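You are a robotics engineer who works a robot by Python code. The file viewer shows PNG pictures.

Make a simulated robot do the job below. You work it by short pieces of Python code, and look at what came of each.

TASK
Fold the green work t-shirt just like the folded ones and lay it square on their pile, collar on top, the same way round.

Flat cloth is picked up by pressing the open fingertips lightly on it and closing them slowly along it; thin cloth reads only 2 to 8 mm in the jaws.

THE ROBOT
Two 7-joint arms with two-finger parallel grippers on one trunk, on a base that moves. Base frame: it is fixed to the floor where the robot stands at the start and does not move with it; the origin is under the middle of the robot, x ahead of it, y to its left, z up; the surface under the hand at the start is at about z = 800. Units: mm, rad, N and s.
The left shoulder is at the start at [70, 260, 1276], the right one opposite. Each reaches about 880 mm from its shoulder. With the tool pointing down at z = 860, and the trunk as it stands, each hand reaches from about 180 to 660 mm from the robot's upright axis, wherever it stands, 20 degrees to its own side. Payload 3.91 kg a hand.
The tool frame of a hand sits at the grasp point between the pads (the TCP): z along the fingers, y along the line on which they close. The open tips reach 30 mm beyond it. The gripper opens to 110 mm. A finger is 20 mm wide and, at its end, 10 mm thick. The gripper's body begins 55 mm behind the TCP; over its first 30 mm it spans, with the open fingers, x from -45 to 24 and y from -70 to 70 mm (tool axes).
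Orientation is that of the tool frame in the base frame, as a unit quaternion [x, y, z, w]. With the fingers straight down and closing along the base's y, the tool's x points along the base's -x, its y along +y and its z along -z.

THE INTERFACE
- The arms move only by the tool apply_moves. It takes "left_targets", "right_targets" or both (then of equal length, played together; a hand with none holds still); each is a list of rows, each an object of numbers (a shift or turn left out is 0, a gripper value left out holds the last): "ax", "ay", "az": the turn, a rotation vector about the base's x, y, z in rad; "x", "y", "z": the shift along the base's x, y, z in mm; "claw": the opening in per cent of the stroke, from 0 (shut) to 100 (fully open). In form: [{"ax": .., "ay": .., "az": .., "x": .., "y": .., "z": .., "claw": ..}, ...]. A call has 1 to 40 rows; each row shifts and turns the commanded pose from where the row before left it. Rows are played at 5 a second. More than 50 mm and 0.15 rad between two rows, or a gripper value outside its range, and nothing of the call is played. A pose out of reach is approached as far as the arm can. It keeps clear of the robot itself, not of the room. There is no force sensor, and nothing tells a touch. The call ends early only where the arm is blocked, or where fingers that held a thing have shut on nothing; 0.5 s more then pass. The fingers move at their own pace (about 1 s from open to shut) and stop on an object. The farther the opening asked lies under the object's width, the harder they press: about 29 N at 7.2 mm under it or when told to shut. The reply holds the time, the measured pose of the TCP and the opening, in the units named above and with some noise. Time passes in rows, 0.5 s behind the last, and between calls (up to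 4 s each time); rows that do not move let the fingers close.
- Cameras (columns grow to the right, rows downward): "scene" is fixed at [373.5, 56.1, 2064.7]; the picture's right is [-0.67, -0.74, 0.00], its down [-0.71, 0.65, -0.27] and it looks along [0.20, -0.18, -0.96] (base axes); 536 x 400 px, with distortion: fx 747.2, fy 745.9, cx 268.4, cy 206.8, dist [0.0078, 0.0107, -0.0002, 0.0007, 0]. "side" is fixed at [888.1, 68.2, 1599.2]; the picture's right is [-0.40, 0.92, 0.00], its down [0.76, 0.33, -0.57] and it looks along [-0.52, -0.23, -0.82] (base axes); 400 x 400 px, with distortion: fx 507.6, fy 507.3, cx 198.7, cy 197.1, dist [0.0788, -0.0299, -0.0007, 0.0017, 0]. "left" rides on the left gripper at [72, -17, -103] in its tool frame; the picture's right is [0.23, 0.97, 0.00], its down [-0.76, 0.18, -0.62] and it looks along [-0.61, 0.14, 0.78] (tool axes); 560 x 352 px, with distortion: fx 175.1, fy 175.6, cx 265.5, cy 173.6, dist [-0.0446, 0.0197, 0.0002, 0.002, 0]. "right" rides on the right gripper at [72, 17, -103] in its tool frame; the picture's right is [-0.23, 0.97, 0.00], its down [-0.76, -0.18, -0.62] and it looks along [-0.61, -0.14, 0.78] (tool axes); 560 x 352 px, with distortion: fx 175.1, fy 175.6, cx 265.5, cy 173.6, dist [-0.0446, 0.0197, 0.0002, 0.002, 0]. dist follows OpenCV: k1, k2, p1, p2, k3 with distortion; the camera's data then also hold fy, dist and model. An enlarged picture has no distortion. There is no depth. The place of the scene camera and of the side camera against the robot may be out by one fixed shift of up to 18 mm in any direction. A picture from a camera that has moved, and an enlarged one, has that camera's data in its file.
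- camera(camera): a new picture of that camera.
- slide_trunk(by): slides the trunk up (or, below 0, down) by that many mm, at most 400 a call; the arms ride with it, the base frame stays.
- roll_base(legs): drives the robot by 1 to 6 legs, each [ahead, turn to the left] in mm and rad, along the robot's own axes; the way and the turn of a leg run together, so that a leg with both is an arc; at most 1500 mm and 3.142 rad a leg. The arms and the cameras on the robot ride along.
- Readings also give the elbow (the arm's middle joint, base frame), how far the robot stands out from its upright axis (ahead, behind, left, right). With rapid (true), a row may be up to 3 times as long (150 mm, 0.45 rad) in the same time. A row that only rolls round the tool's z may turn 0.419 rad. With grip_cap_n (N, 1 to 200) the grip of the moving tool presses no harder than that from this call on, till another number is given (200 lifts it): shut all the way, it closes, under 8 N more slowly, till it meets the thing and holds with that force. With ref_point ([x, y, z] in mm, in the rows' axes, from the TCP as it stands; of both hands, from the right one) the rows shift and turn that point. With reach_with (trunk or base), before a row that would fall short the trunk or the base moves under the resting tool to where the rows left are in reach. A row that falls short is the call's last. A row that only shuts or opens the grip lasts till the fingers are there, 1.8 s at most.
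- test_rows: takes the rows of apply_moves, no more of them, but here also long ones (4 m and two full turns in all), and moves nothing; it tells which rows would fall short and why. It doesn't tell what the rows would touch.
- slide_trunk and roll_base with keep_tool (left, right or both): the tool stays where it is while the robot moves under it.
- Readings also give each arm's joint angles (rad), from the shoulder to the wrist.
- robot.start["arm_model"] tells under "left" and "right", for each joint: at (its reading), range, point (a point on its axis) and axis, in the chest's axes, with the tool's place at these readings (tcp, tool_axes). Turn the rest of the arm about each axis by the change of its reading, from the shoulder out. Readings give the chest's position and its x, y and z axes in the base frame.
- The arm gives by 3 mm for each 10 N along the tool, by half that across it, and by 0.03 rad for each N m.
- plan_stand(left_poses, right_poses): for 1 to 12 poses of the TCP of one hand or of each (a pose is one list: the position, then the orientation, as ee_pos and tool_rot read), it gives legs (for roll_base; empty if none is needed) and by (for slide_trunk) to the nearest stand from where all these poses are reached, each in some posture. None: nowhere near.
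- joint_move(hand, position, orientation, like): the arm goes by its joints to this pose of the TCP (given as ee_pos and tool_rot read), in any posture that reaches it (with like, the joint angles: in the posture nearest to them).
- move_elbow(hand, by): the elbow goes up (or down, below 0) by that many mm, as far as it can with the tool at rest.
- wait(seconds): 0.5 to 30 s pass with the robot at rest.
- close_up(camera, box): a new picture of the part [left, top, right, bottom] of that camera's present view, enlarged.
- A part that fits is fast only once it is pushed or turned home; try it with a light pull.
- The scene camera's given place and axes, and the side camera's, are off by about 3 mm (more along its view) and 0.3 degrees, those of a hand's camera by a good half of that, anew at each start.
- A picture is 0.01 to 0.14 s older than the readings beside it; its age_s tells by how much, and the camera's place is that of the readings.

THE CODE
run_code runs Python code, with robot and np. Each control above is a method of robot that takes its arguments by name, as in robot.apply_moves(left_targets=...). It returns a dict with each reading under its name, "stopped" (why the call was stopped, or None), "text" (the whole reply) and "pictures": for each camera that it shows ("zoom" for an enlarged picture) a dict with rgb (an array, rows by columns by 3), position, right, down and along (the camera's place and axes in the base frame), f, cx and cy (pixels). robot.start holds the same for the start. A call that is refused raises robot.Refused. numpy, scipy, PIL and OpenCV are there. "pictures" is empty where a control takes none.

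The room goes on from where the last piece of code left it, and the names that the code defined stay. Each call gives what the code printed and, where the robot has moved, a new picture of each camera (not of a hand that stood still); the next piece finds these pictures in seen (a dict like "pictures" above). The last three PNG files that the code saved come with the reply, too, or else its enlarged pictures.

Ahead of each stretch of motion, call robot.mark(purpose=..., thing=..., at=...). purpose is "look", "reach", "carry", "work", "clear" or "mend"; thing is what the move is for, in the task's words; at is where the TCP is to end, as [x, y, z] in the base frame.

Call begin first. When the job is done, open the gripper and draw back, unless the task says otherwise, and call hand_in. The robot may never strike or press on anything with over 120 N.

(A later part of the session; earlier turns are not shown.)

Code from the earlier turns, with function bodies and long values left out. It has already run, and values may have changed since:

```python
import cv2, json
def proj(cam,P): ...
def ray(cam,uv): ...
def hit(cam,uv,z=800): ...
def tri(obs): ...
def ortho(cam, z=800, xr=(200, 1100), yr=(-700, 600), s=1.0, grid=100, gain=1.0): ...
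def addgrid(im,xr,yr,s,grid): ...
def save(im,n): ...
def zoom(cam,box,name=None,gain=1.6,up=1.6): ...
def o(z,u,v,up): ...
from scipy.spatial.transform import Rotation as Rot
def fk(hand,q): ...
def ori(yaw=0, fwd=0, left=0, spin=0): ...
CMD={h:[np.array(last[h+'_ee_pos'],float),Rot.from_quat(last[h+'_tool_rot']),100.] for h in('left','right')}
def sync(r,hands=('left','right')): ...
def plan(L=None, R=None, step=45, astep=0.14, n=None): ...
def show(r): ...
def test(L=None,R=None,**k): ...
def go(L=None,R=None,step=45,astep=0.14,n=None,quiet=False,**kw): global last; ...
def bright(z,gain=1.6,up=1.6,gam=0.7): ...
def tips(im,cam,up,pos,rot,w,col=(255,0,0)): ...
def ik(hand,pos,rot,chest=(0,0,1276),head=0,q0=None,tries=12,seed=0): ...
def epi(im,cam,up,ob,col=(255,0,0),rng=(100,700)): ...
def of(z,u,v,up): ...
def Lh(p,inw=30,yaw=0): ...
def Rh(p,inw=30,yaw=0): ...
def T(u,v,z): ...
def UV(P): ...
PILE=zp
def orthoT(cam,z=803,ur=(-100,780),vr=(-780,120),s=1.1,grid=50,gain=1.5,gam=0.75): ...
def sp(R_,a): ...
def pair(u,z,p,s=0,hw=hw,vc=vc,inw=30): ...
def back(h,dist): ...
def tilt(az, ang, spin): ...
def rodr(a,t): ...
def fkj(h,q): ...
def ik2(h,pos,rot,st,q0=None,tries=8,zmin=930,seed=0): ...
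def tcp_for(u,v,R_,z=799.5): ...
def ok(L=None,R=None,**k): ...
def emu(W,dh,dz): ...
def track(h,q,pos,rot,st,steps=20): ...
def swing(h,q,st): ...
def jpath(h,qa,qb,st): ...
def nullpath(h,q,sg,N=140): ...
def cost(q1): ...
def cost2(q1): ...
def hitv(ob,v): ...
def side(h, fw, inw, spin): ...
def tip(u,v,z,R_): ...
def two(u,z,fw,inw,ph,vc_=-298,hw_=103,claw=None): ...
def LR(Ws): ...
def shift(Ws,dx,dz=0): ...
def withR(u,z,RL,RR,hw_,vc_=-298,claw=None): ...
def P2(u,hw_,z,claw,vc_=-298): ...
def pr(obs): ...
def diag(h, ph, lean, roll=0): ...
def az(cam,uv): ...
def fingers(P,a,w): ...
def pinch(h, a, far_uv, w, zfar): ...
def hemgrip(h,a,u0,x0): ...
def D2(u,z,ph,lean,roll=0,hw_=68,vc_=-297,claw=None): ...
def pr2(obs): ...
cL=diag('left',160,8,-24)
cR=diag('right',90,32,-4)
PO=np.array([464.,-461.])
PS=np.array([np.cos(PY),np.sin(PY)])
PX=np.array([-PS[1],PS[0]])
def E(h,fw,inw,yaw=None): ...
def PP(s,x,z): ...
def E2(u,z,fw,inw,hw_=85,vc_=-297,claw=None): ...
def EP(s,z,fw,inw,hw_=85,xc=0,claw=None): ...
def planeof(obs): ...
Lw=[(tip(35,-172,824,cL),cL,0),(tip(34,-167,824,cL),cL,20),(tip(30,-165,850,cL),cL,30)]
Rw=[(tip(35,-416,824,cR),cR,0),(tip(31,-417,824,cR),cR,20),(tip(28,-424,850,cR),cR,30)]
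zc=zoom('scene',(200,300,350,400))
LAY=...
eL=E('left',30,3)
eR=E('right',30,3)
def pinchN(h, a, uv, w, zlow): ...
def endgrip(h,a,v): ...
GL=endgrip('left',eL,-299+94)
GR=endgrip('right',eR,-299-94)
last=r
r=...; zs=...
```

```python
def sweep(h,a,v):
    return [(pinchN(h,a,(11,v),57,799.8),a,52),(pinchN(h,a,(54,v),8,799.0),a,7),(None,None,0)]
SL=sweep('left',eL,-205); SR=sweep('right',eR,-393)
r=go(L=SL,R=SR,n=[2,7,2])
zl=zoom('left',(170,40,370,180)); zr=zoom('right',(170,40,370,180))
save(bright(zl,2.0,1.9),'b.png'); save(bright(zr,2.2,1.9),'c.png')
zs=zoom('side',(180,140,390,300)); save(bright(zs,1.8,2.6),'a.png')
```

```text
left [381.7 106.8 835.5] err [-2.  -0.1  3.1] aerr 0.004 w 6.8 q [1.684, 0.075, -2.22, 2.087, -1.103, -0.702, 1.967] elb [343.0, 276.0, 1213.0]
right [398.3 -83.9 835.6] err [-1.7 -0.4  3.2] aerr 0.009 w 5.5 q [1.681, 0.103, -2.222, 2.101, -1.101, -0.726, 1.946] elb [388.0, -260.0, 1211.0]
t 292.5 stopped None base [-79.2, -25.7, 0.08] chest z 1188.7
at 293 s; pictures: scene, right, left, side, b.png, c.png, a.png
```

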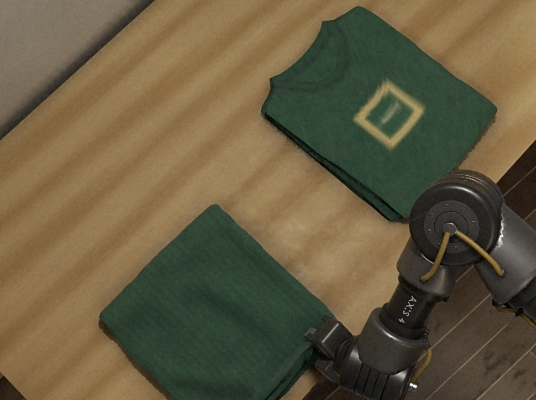

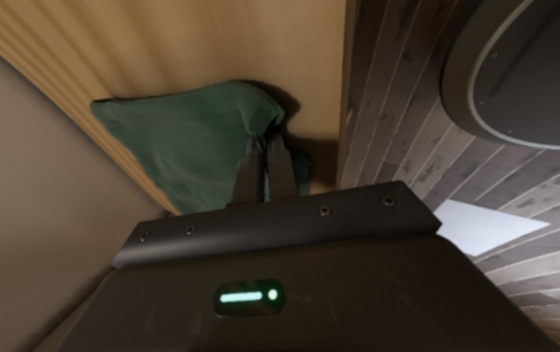

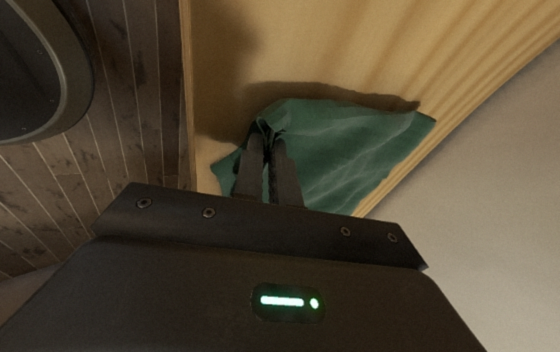

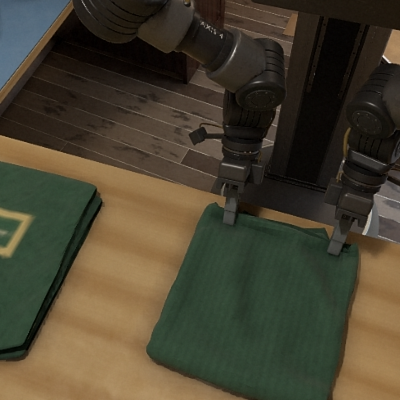

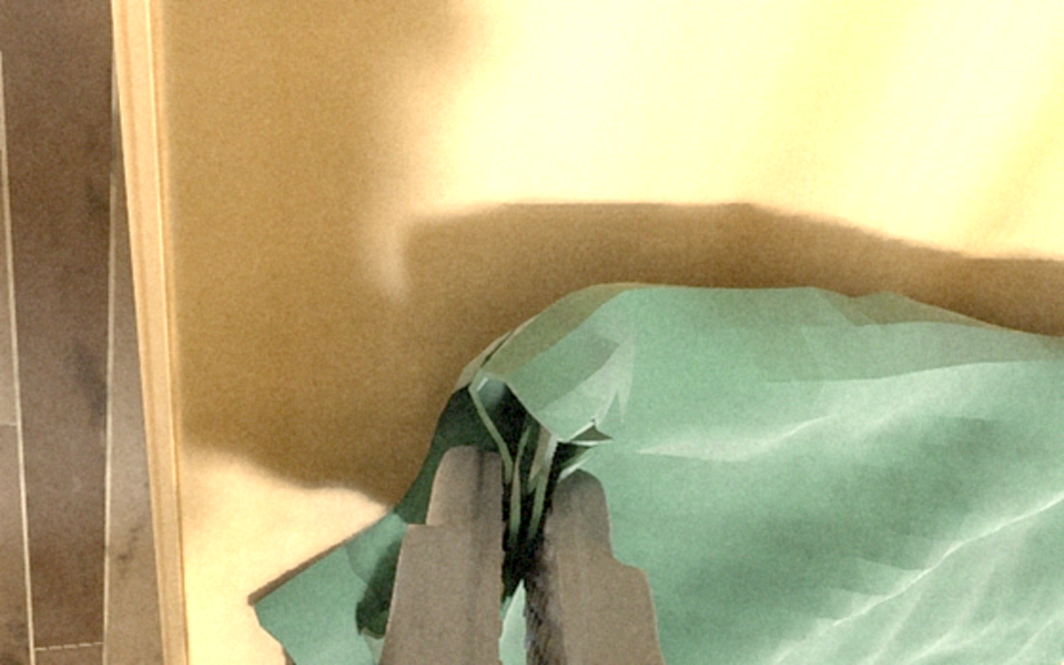

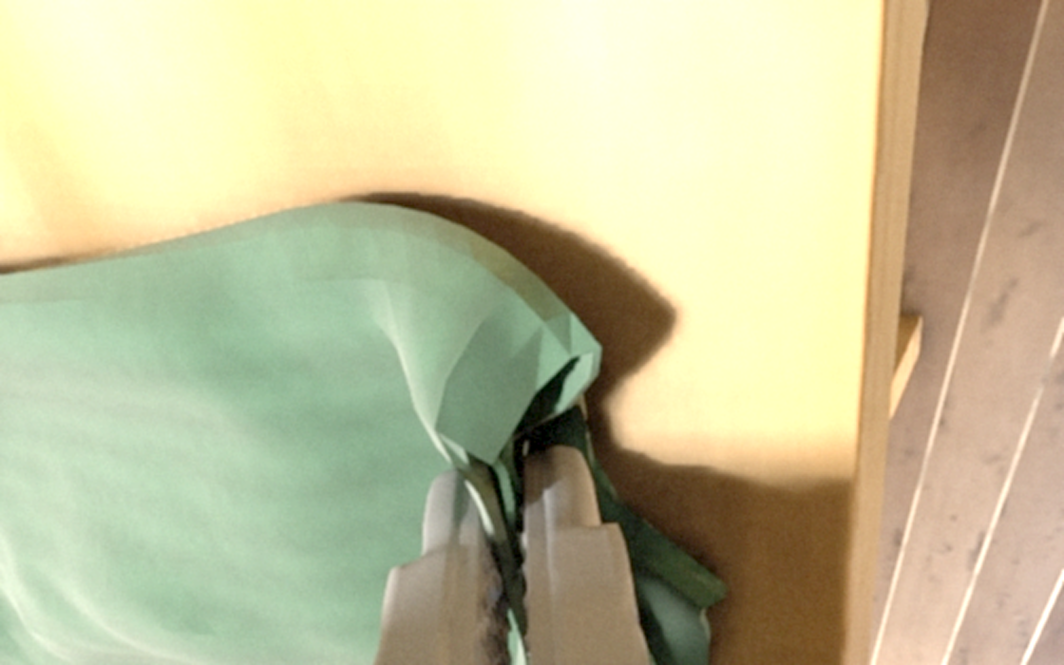

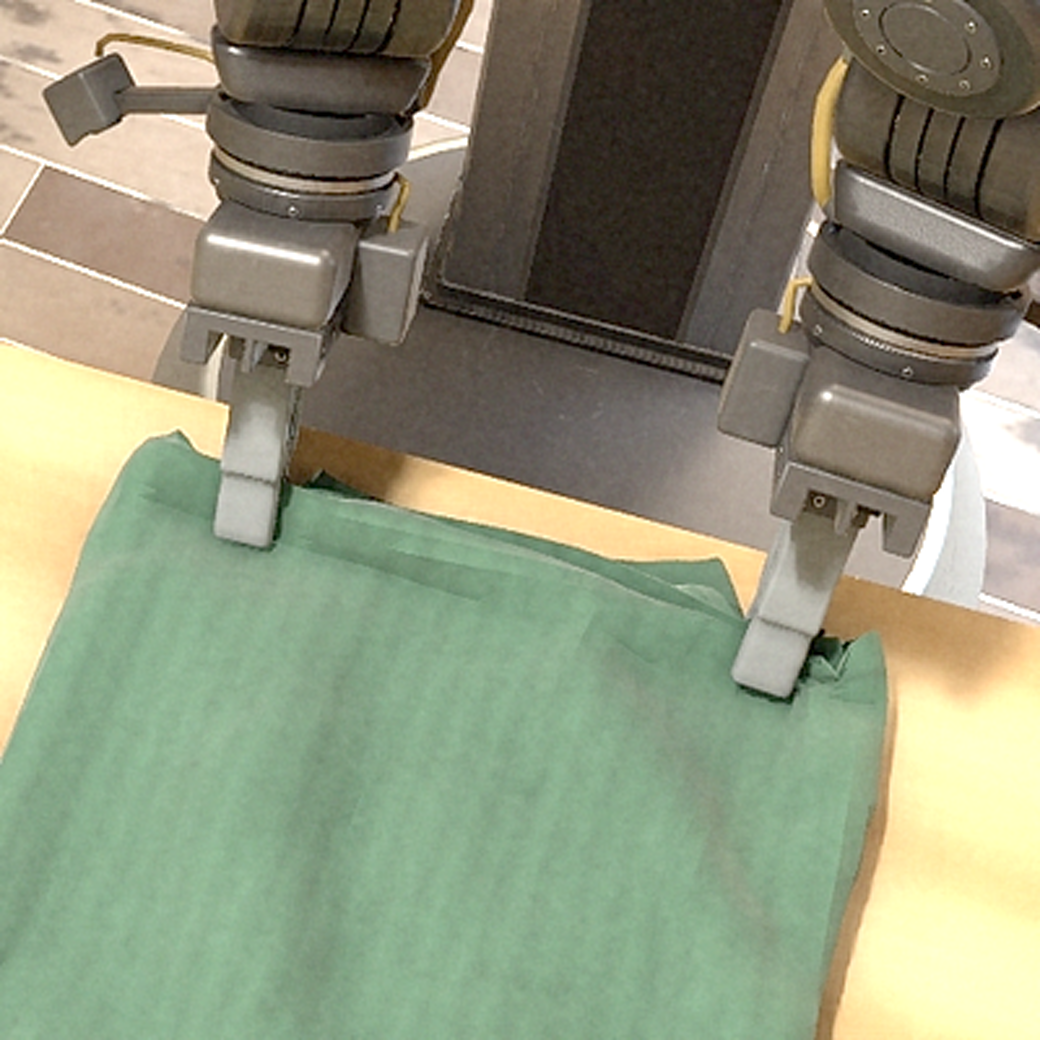

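```python
for h in ('left','right'):
    t_=CMD[h][0]+30*CMD[h][1].apply([0,0,1]); print(h,UV(t_),round(t_[2],1),CMD[h][2])
U1=[E2(60,825,30,3,94,-299),E2(76,872,28,5,94,-299)]
U2=[E2(125,960,26,8,94,-299),E2(190,1030,24,10,94,-299),E2(235,1065,22,10,94,-299)]
robot.mark(purpose='carry',thing='green work t-shirt (folded, onto the pile)',at=[float(x) for x in EP(292,856,-18,10,95)[0][0]])
if ok(**LR(U1+U2)):
    r=go(**LR(U1),n=[2,2])
    zl=zoom('left',(150,20,390,180)); zr=zoom('right',(150,20,390,180))
    save(bright(zl,2.0,1.9),'b.png'); save(bright(zr,2.2,1.9),'c.png')
    zs=zoom('side',(180,140,390,300)); save(bright(zs,1.8,2.4),'a.png')
```

```text
left [  57.5 -205. ] 806.5 0
right [  57.5 -393. ] 806.5 0
left [402.2 109.7 897. ] err [-0.8  0.1 -1.4] aerr 0.007 w 6.3 q [1.82, 0.169, -2.115, 2.124, -1.093, -0.529, 1.878] elb [331.0, 309.0, 1265.0]
right [419.5 -82.7 898.6] err [-0.   0.2  0.2] aerr 0.008 w 5.3 q [1.831, 0.192, -2.129, 2.14, -1.072, -0.541, 1.859] elb [380.0, -293.0, 1267.0]
t 294.5 stopped None base [-79.2, -25.7, 0.08] chest z 1186.6
at 295 s; pictures: scene, right, left, side, b.png, c.png, a.png
```

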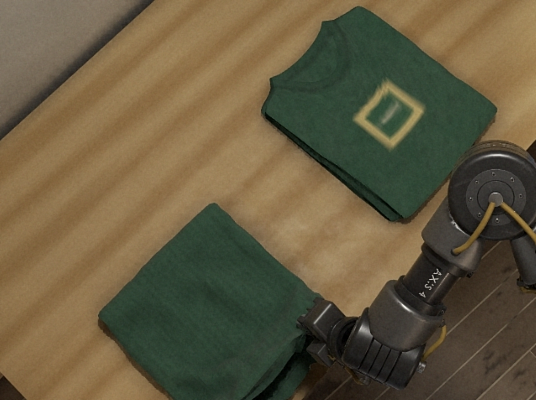

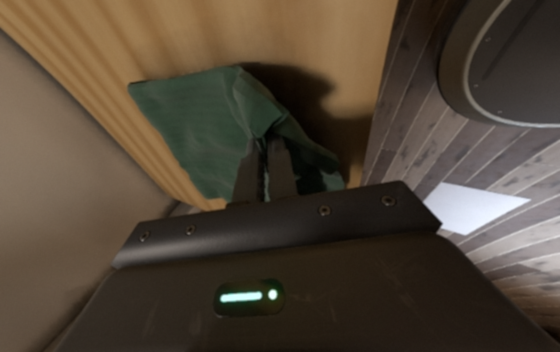

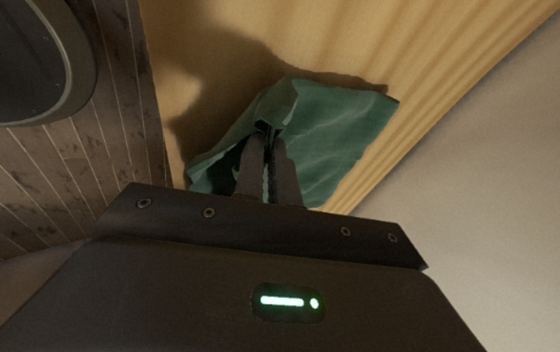

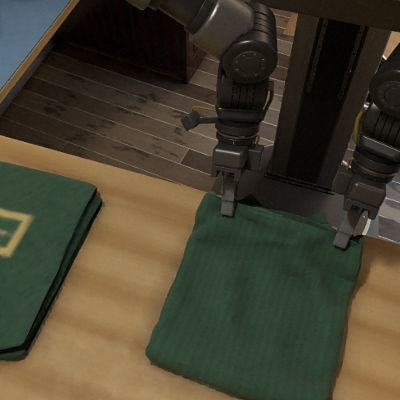

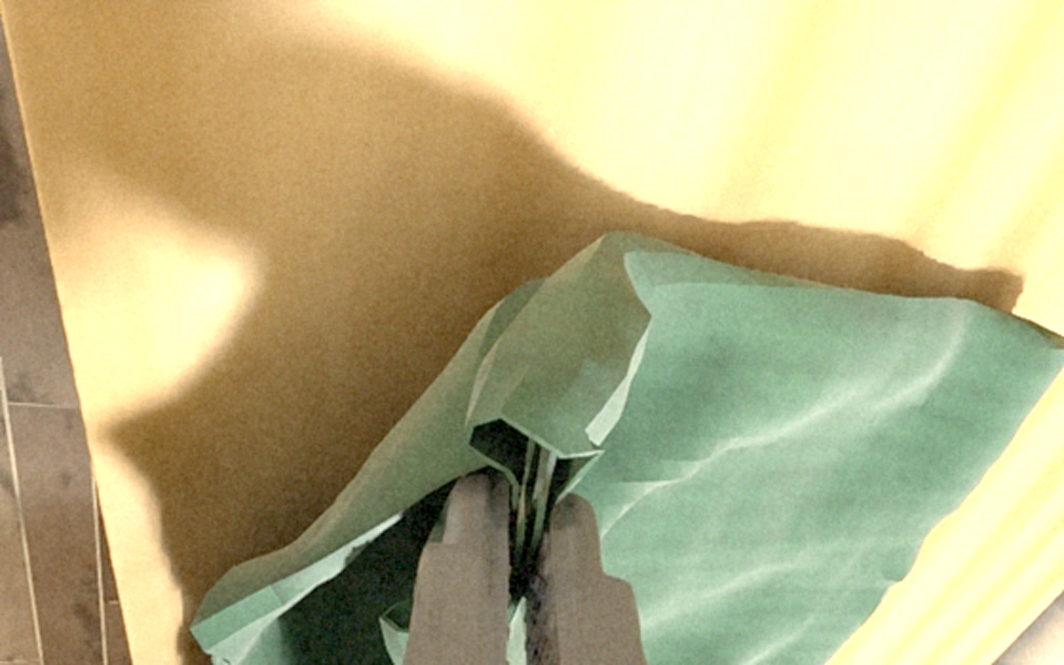

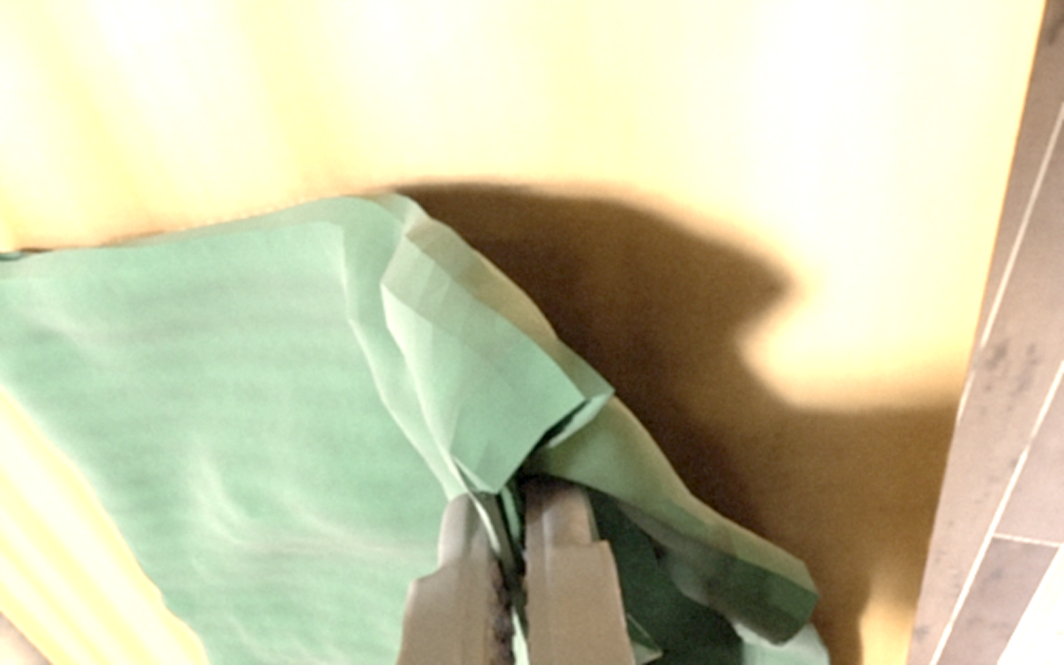

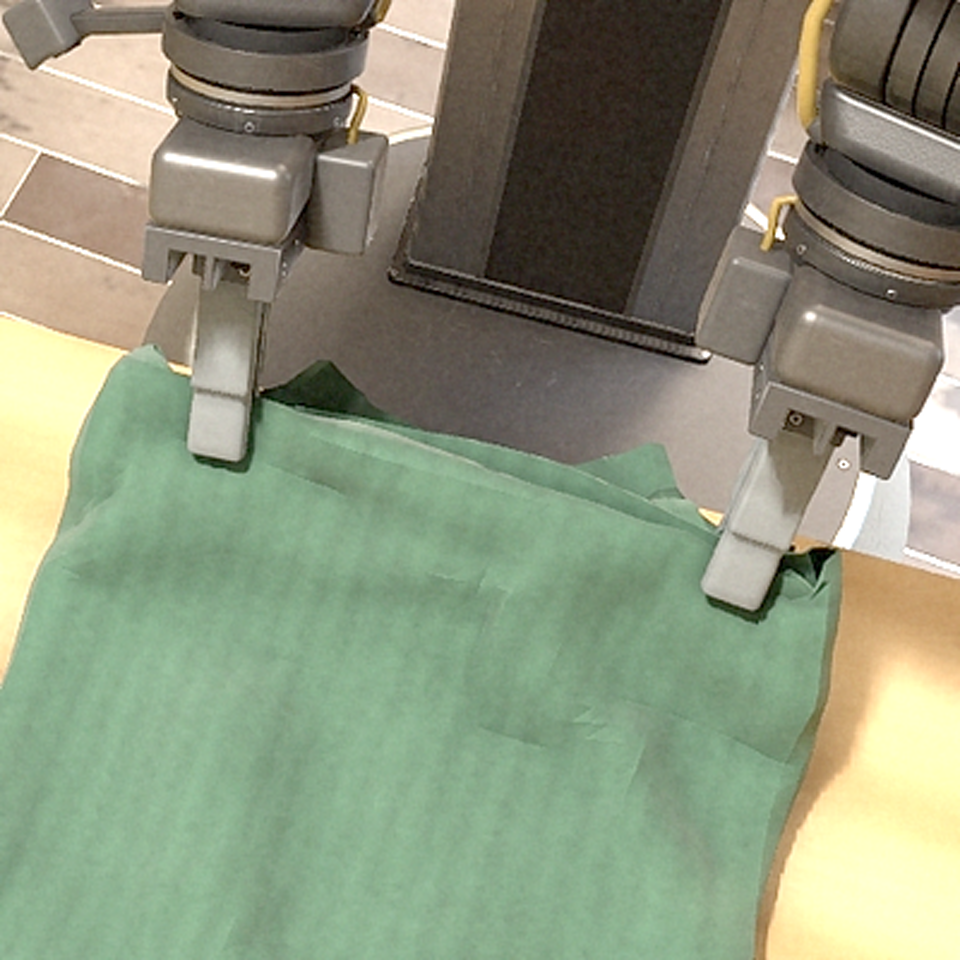

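```python
zc=zoom('scene',(230,320,330,400)); save(bright(zc,2.2,2.0),'a.png')
zl=zoom('left',(175,105,305,205)); zr=zoom('right',(235,105,365,205))
save(bright(zl,2.8,2.0,0.6),'b.png'); save(bright(zr,3.0,2.0,0.6),'c.png')
```

```text
at 295 s; pictures: a.png, b.png, c.png
```

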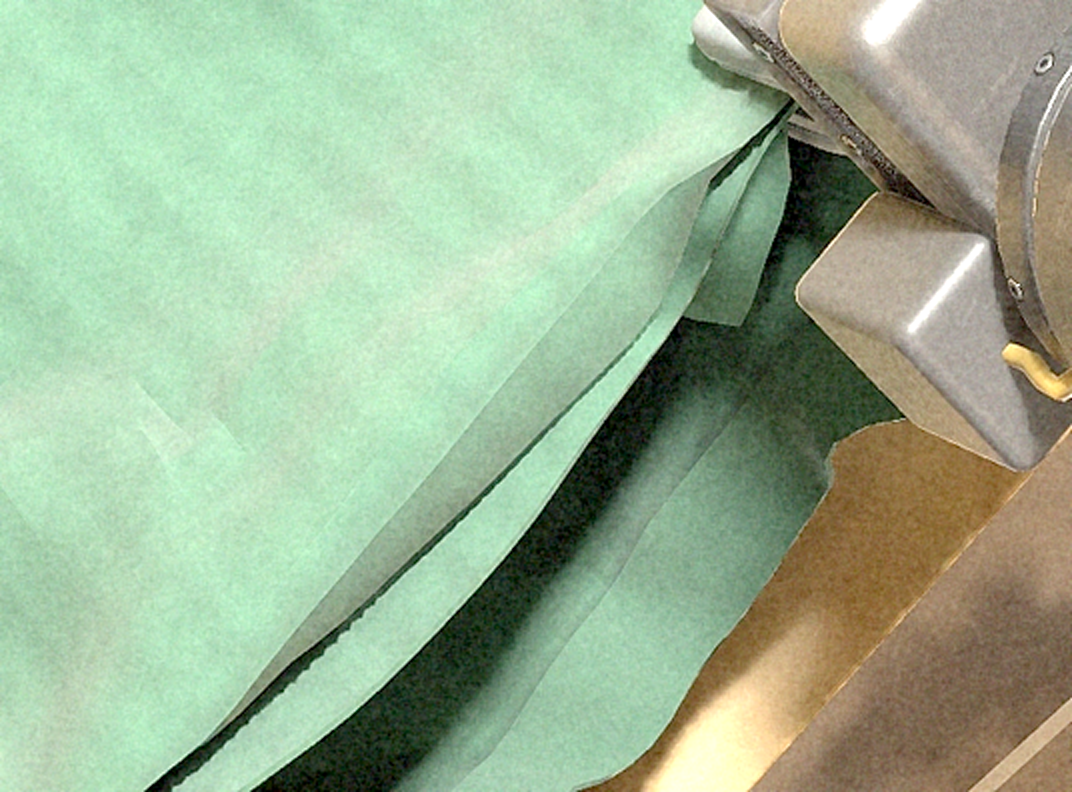

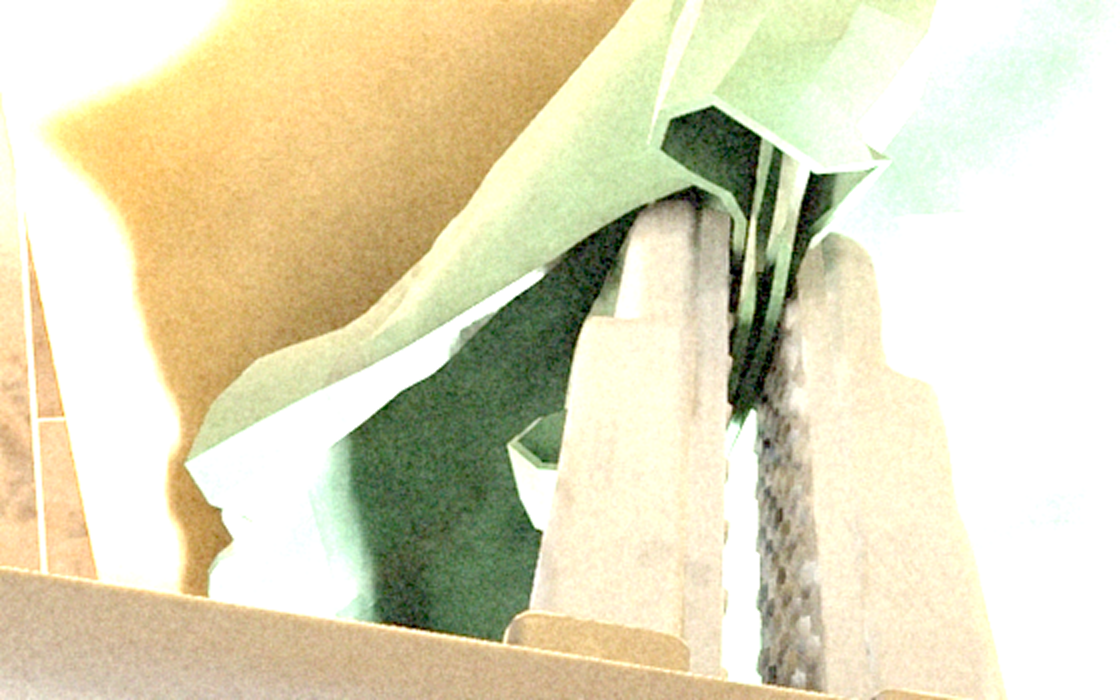

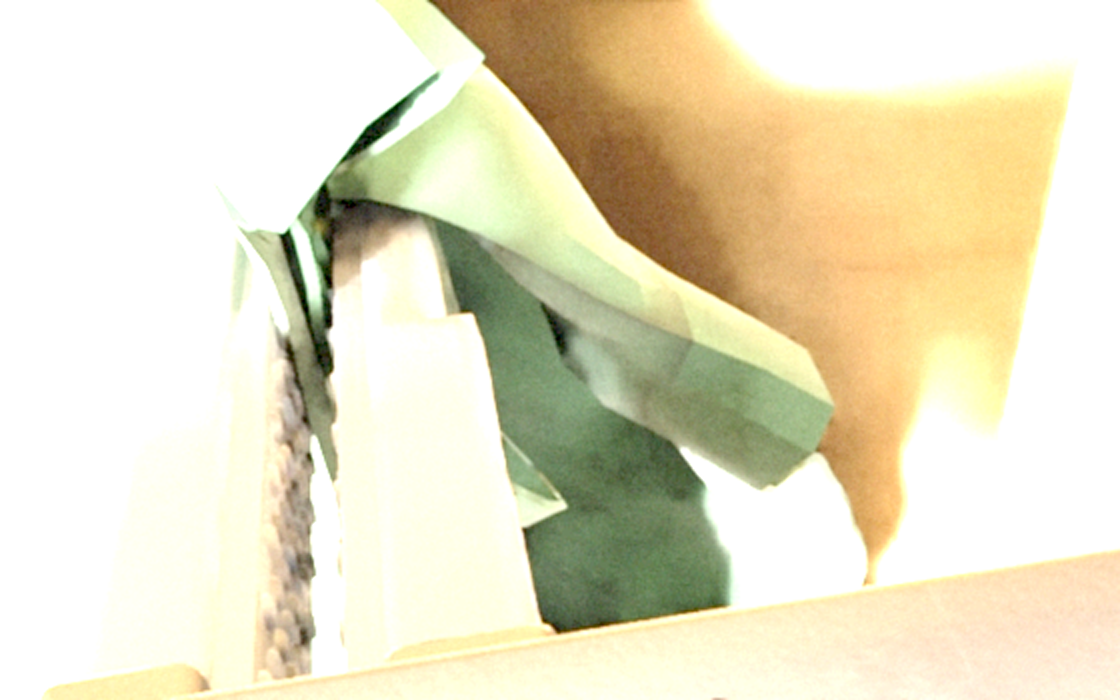

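```python
U2=[E2(105,960,26,8,94,-299),E2(135,1040,24,10,94,-299)]
if ok(**LR(U2)):
    r=go(**LR(U2),n=[3,3])
    zl=zoom('left',(110,0,390,210)); zr=zoom('right',(150,0,430,210))
    save(bright(zl,2.0,1.9),'b.png'); save(bright(zr,2.2,1.9),'c.png')
    zc=zoom('scene',(130,200,350,400)); save(bright(zc,1.9,2.0),'a.png')
```

```text
left [ 462.3  117.9 1066.5] err [-1.3  0.5 -0.5] aerr 0.005 w 6.3 q [2.121, 0.342, -1.948, 1.944, -1.045, -0.007, 1.576] elb [275.0, 367.0, 1369.0]
right [ 479.6  -80.4 1067.3] err [-0.9 -0.2  0.3] aerr 0.006 w 5.3 q [2.121, 0.36, -1.946, 1.95, -1.049, -0.005, 1.564] elb [334.0, -357.0, 1368.0]
t 296.2 stopped None base [-79.2, -25.7, 0.08] chest z 1187.8
at 297 s; pictures: scene, right, left, side, b.png, c.png, a.png
```

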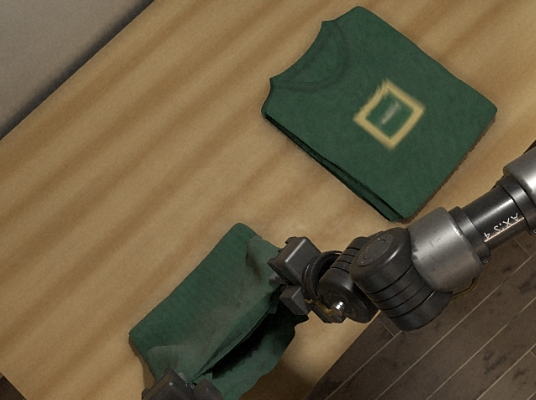

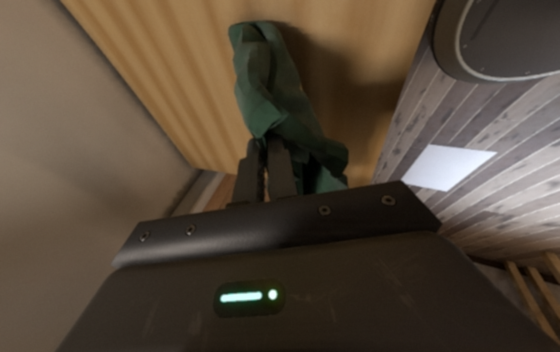

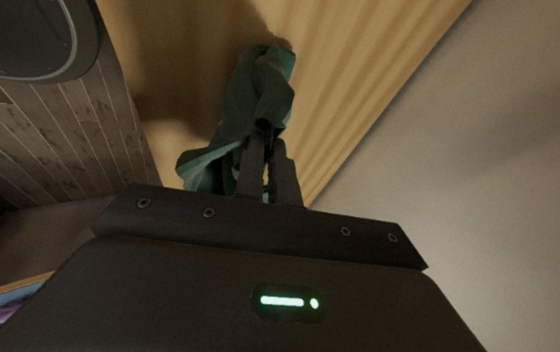

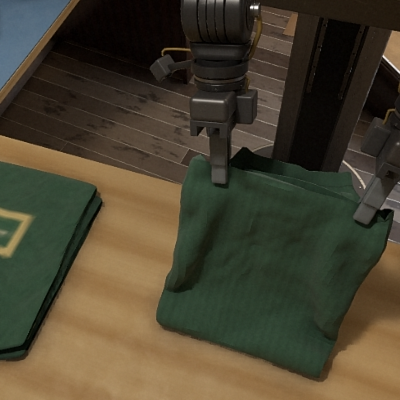

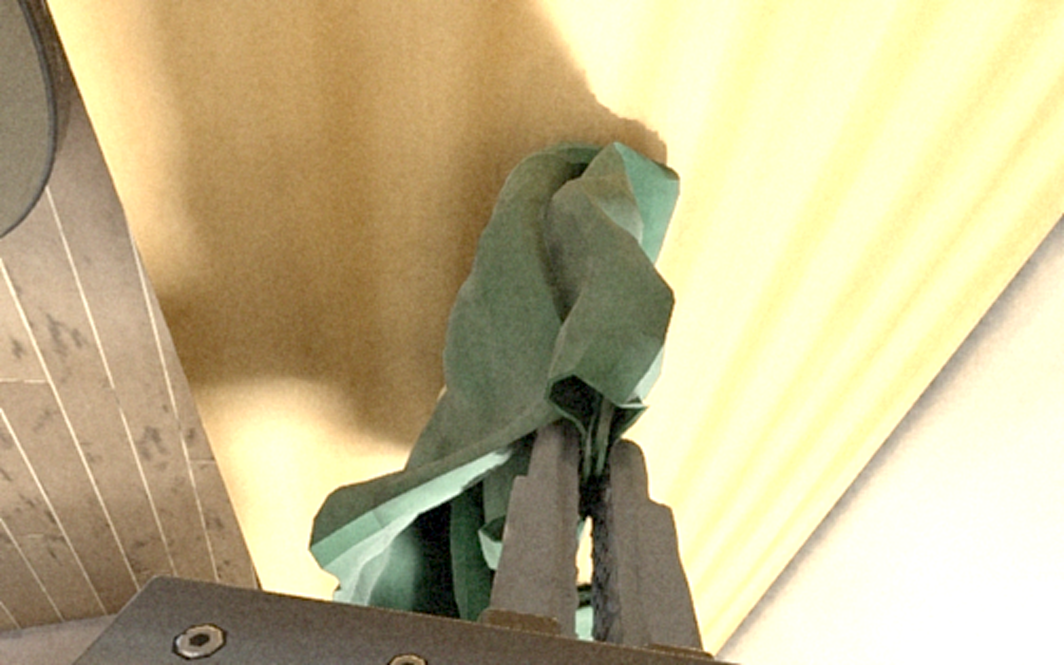

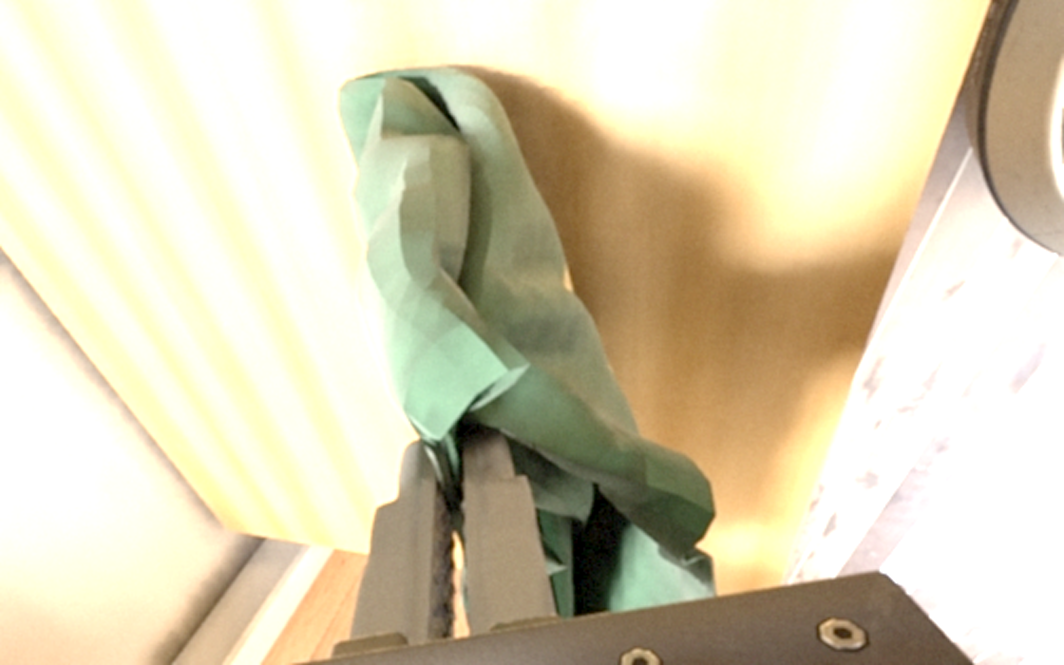

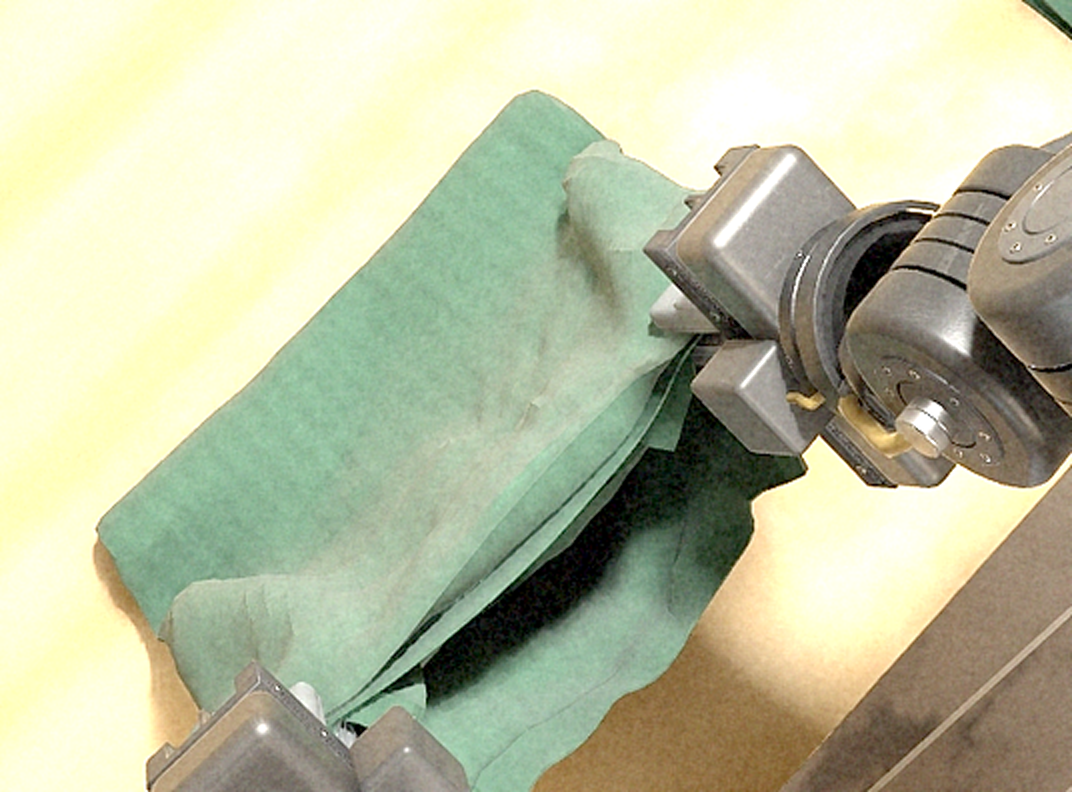

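```python
r=robot.slide_trunk(by=115); last=r; sync(r); show(r)
for h in ('left','right'):
    t_=CMD[h][0]+30*CMD[h][1].apply([0,0,1]); print(h,UV(t_),round(t_[2],1))
zs=zoom('side',(130,100,400,380)); save(bright(zs,1.8,2.4),'a.png')
zl=zoom('left',(110,0,390,210)); zr=zoom('right',(150,0,430,210))
save(np.hstack([bright(zl,2.0,1.4),bright(zr,2.2,1.4)]),'b.png')
zc=zoom('scene',(130,200,350,400)); save(bright(zc,1.9,2.0),'c.png')
```

```text
left [ 463.6  117.5 1180.3] err [0. 0. 0.] aerr 0.000 w 6.3 q [2.117, 0.34, -1.944, 1.943, -1.049, -0.009, 1.574] elb [275.0, 366.0, 1483.0]
right [ 480.1  -80.3 1181.2] err [0. 0. 0.] aerr 0.000 w 5.3 q [2.117, 0.361, -1.943, 1.95, -1.052, -0.007, 1.564] elb [334.0, -357.0, 1482.0]
t 298.9 stopped None base [-79.2, -25.7, 0.08] chest z 1302.1
left [ 135.  -204.9] 1153.3
right [ 134.5 -393.1] 1154.2
at 300 s; pictures: scene, right, left, side, a.png, b.png, c.png
```

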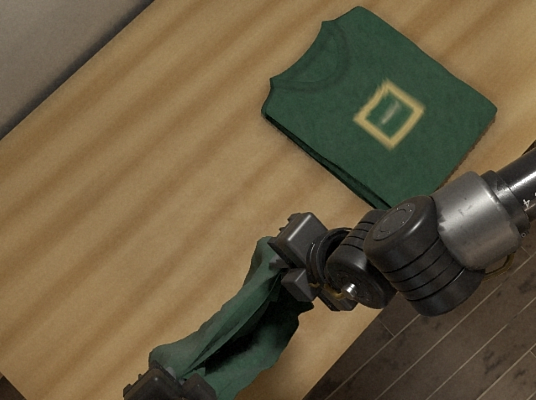

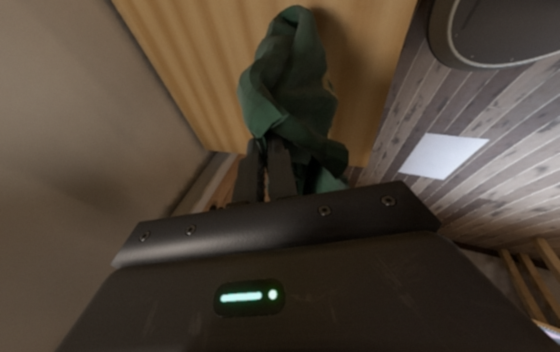

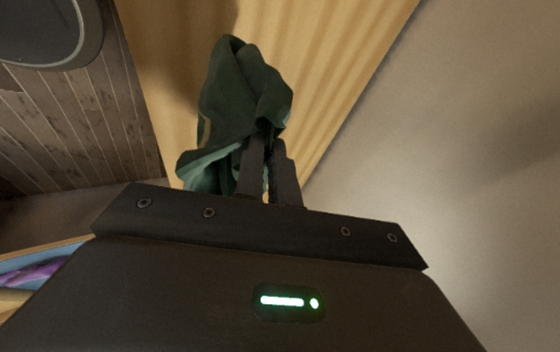

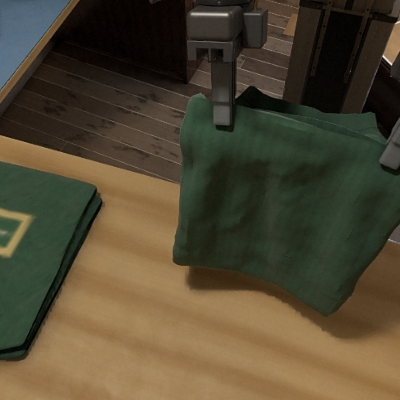

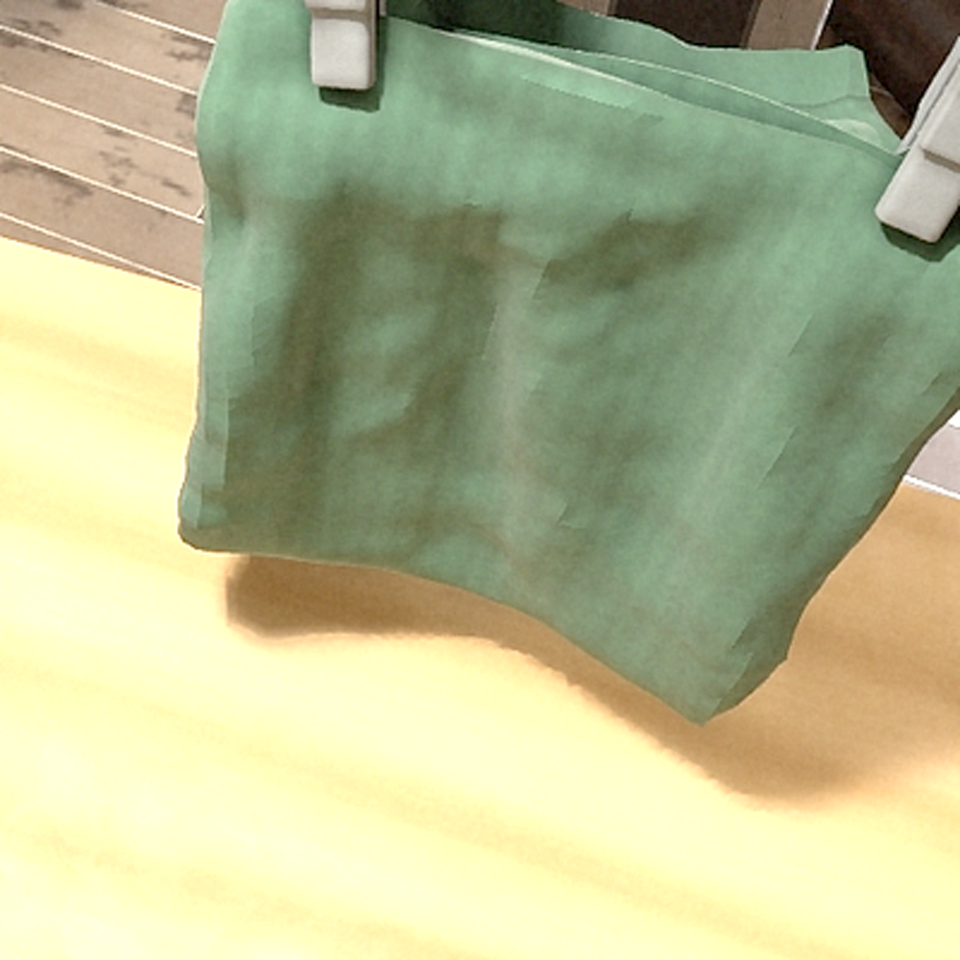

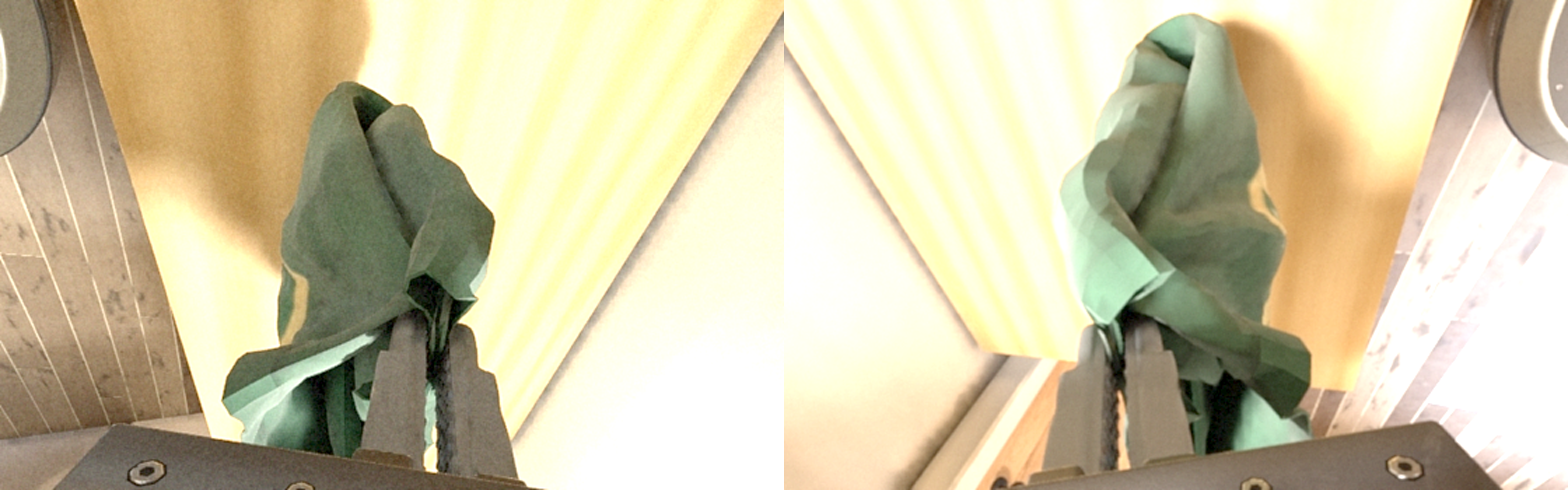

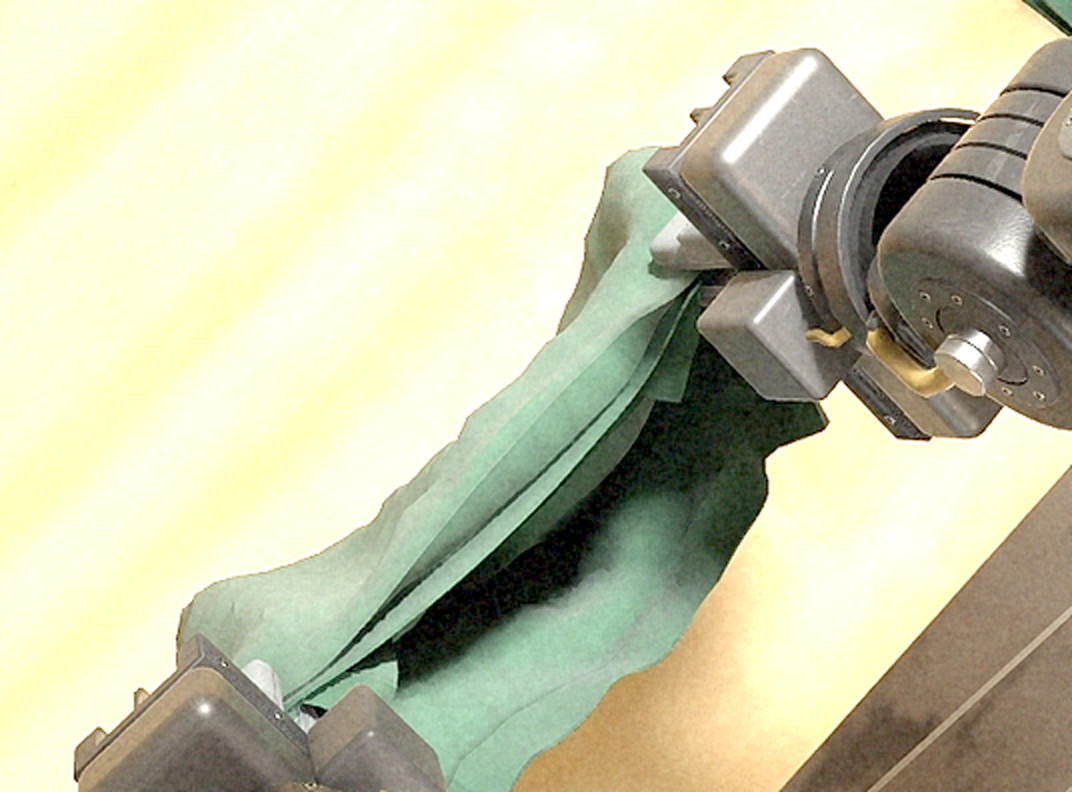

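```python
print('R bottom');pr2([o(zs,188,543,2.4),o(zr,406,14,1.4)])
print('L bottom');pr2([o(zs,705,722,2.4),o(zl,345,82,1.4)])
def orthoP(cam,z=836,sr=(-70,420),xr=(-210,210),s=2.0,grid=50,gain=1.6,gam=0.75,off=(0,0)):
    ss=np.arange(sr[1],sr[0],-1/s); xs=np.arange(xr[1],xr[0],-1/s)
    X,S=np.meshgrid(xs,ss); XY=PO+np.array(off)+S[...,None]*PS+X[...,None]*PX
    uv=proj(cam,np.concatenate([XY,np.full(S.shape+(1,),float(z))],-1)); uv=np.nan_to_num(uv,nan=-10).clip(-1e4,1e4).astype(np.float32)
    im=cv2.remap(np.ascontiguousarray(cam['rgb']),uv[...,0],uv[...,1],cv2.INTER_CUBIC)
    im=np.clip((im/255.)**gam*gain*255,0,255).astype(np.uint8)
    return addgrid(im,sr,xr,s,grid) if grid else im
def SX(P): return np.array([(np.array(P[:2])-PO)@PS,(np.array(P[:2])-PO)@PX]).round(1)
OFF=(7,-3)
save(orthoP(PILE,off=OFF),'a.png')
def endpose(p,legs):
    x,y,th=p
    for d,a in legs:
        if abs(a)<1e-6: x+=d*np.cos(th); y+=d*np.sin(th)
        else: x+=d/a*(np.sin(th+a)-np.sin(th)); y-=d/a*(np.cos(th+a)-np.cos(th)); th+=a
    return np.array([x,y,th])
from scipy.optimize import fsolve
b0=np.array(last['robot x, y, heading']); Ast=np.array([85,-240,np.radians(-10)])
def legsof(v): return [[35.,float(v[0])],[float(v[1]),0.],[35.,float(v[2])]]
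sol=fsolve(lambda v:(endpose(b0,legsof(v))-Ast)*[1,1,300],[-1,200,0.75]); print(sol,legsof(sol))
def rel(W,frm,to):
    # poses wanted when the base stands at frm, as they are now with the base at to
    Rz=Rot.from_euler('z',to[2]-frm[2]); return tuple((Rz.apply(np.array(w[0])-np.r_[frm[:2],0])+np.r_[to[:2],0],Rz*w[1])+tuple(w[2:]) for w in W)
S0=EP(20,1155,22,10,94); S1=EP(45,1108,20,10,94); S2=EP(120,1050,14,10,94); S3=EP(200,985,4,10,94)
pre=rel(S0,Ast,b0); print([np.round(w[0]) for w in pre])
print(ok(**LR([pre]+[rel(W,Ast,b0) for W in (S1,S2,S3)])))
```

```text
R bottom
[ 182.8 -444.7] 852.5 [0.8, 0.8]
L bottom
[ 182.  -194.3] 832.9 [3.7, 3.7]
[ -1.11475515 209.07592824   0.86022222] [[35.0, -1.114755149730553], [209.0759282368092, 0.0], [35.0, 0.86022222453112]]
[array([ 314.,  -49., 1182.]), array([ 389., -233., 1182.])]
True
at 300 s; pictures: scene, side, a.png
```

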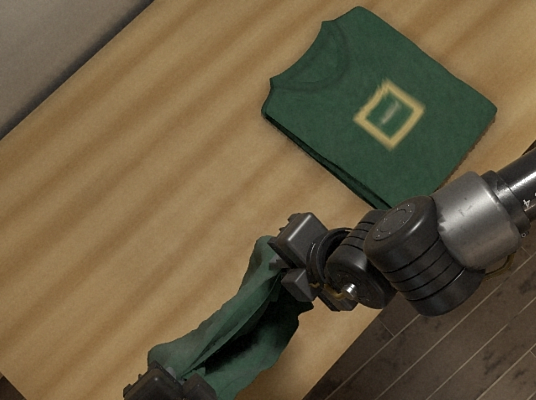

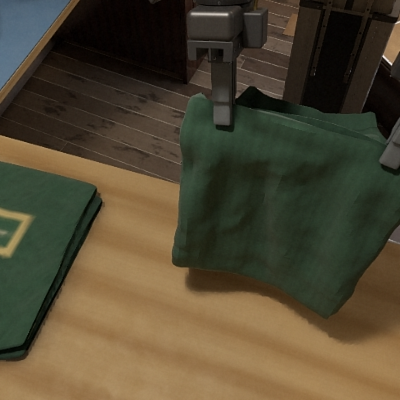

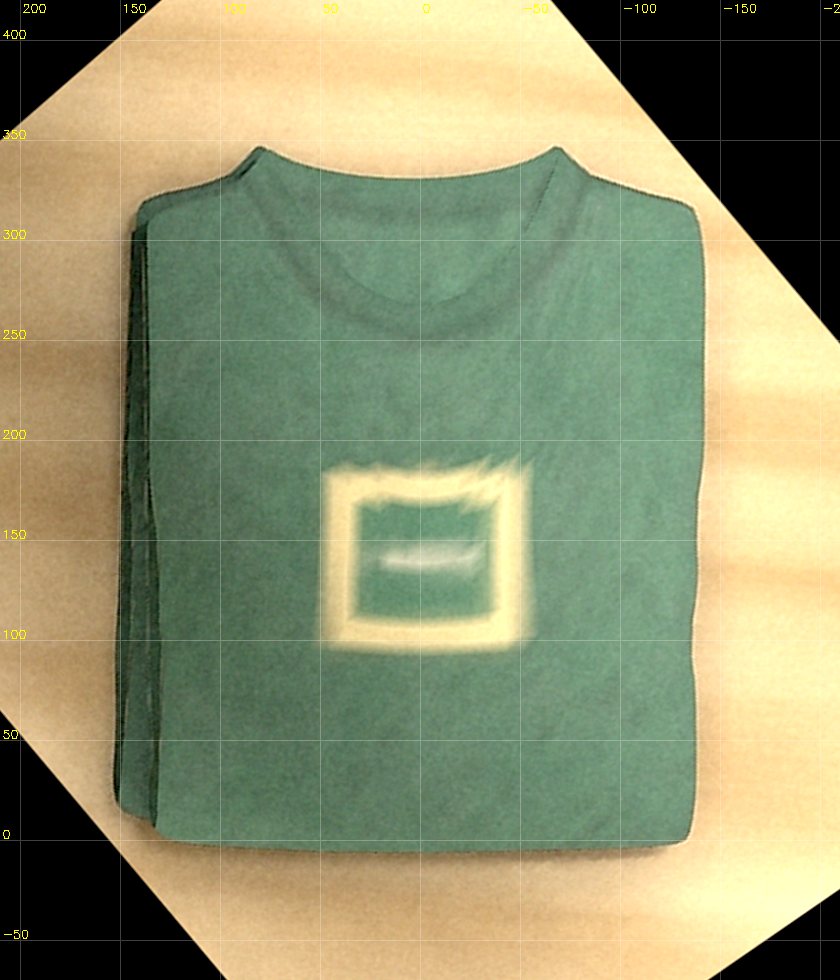

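```python
lf=robot.camera(camera='left')['pictures']['left']
zq=zoom('left',(0,200,130,330)); save(bright(zq,2.0,1.8),'a.png')
for p in ((30,280),(10,275),(5,295),(60,250)): print(p,np.round(hit(lf,p,800)),np.round(hit(lf,p,860)))
Ast=np.array([5,-235,np.radians(-14)])
sol=fsolve(lambda v:(endpose(b0,legsof(v))-Ast)*[1,1,300],[-1,200,0.75]); LEGS=legsof(sol); print(LEGS)
S0=EP(-70,1180,22,10,94)
SA=[EP(-55,1138,22,10,94),EP(0,1120,20,10,94),EP(60,1085,17,10,94),EP(130,1030,12,10,94)]
SB=[EP(200,965,4,10,94),EP(250,905,-6,10,94),EP(278,862,-14,10,94),EP(284,850,-16,10,94)]
pre=rel(S0,Ast,b0); print([np.round(w[0]) for w in pre])
print(ok(**LR([pre]+[rel(W,Ast,b0) for W in SA])))
Bst=endpose(Ast,[[262,0.09]]); print(Bst,np.degrees(Bst[2]))
print(ok(**LR([pre,rel(SA[-1],Ast,b0)]+[rel(W,Bst,b0) for W in SA[-1:]+SB])))
for st,Ws in ((Ast,[S0]+SA),(Bst,SA[-1:]+SB)):
    print([tuple(round(float(ik2(h,w[0],w[1],(st[0],st[1],np.degrees(st[2]),1302),q0=last[h+'_joint angles'],tries=2,zmin=950)[0]),2) for h,w in zip(('left','right'),W)) for W in Ws])
```

```text
(30, 280) [-212. -960.  800.] [-131. -807.  860.]
(10, 275) [-212. -853.  800.] [-131. -714.  860.]
(5, 295) [ -310. -1049.   800.] [-216. -884.  860.]
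(60, 250) [ -45. -733.  800.] [  14. -610.  860.]
[[35.0, -1.4408681828212186], [169.9971573189478, 0.0], [35.0, 1.1165220875420125]]
[array([ 311.,  -41., 1207.]), array([ 399., -218., 1207.])]
True
[ 2.61724760e+02 -2.86865937e+02 -1.54346095e-01] -8.843379843822591
True
[(0.22, 0.24), (0.2, 0.26), (0.3, 0.41), (0.37, 0.43), (0.38, 0.43)]
[(0.15, -0.03), (0.4, 0.41), (0.43, 0.41), (0.45, 0.37), (0.45, 0.36)]
at 300 s; pictures: scene, side, a.png
```

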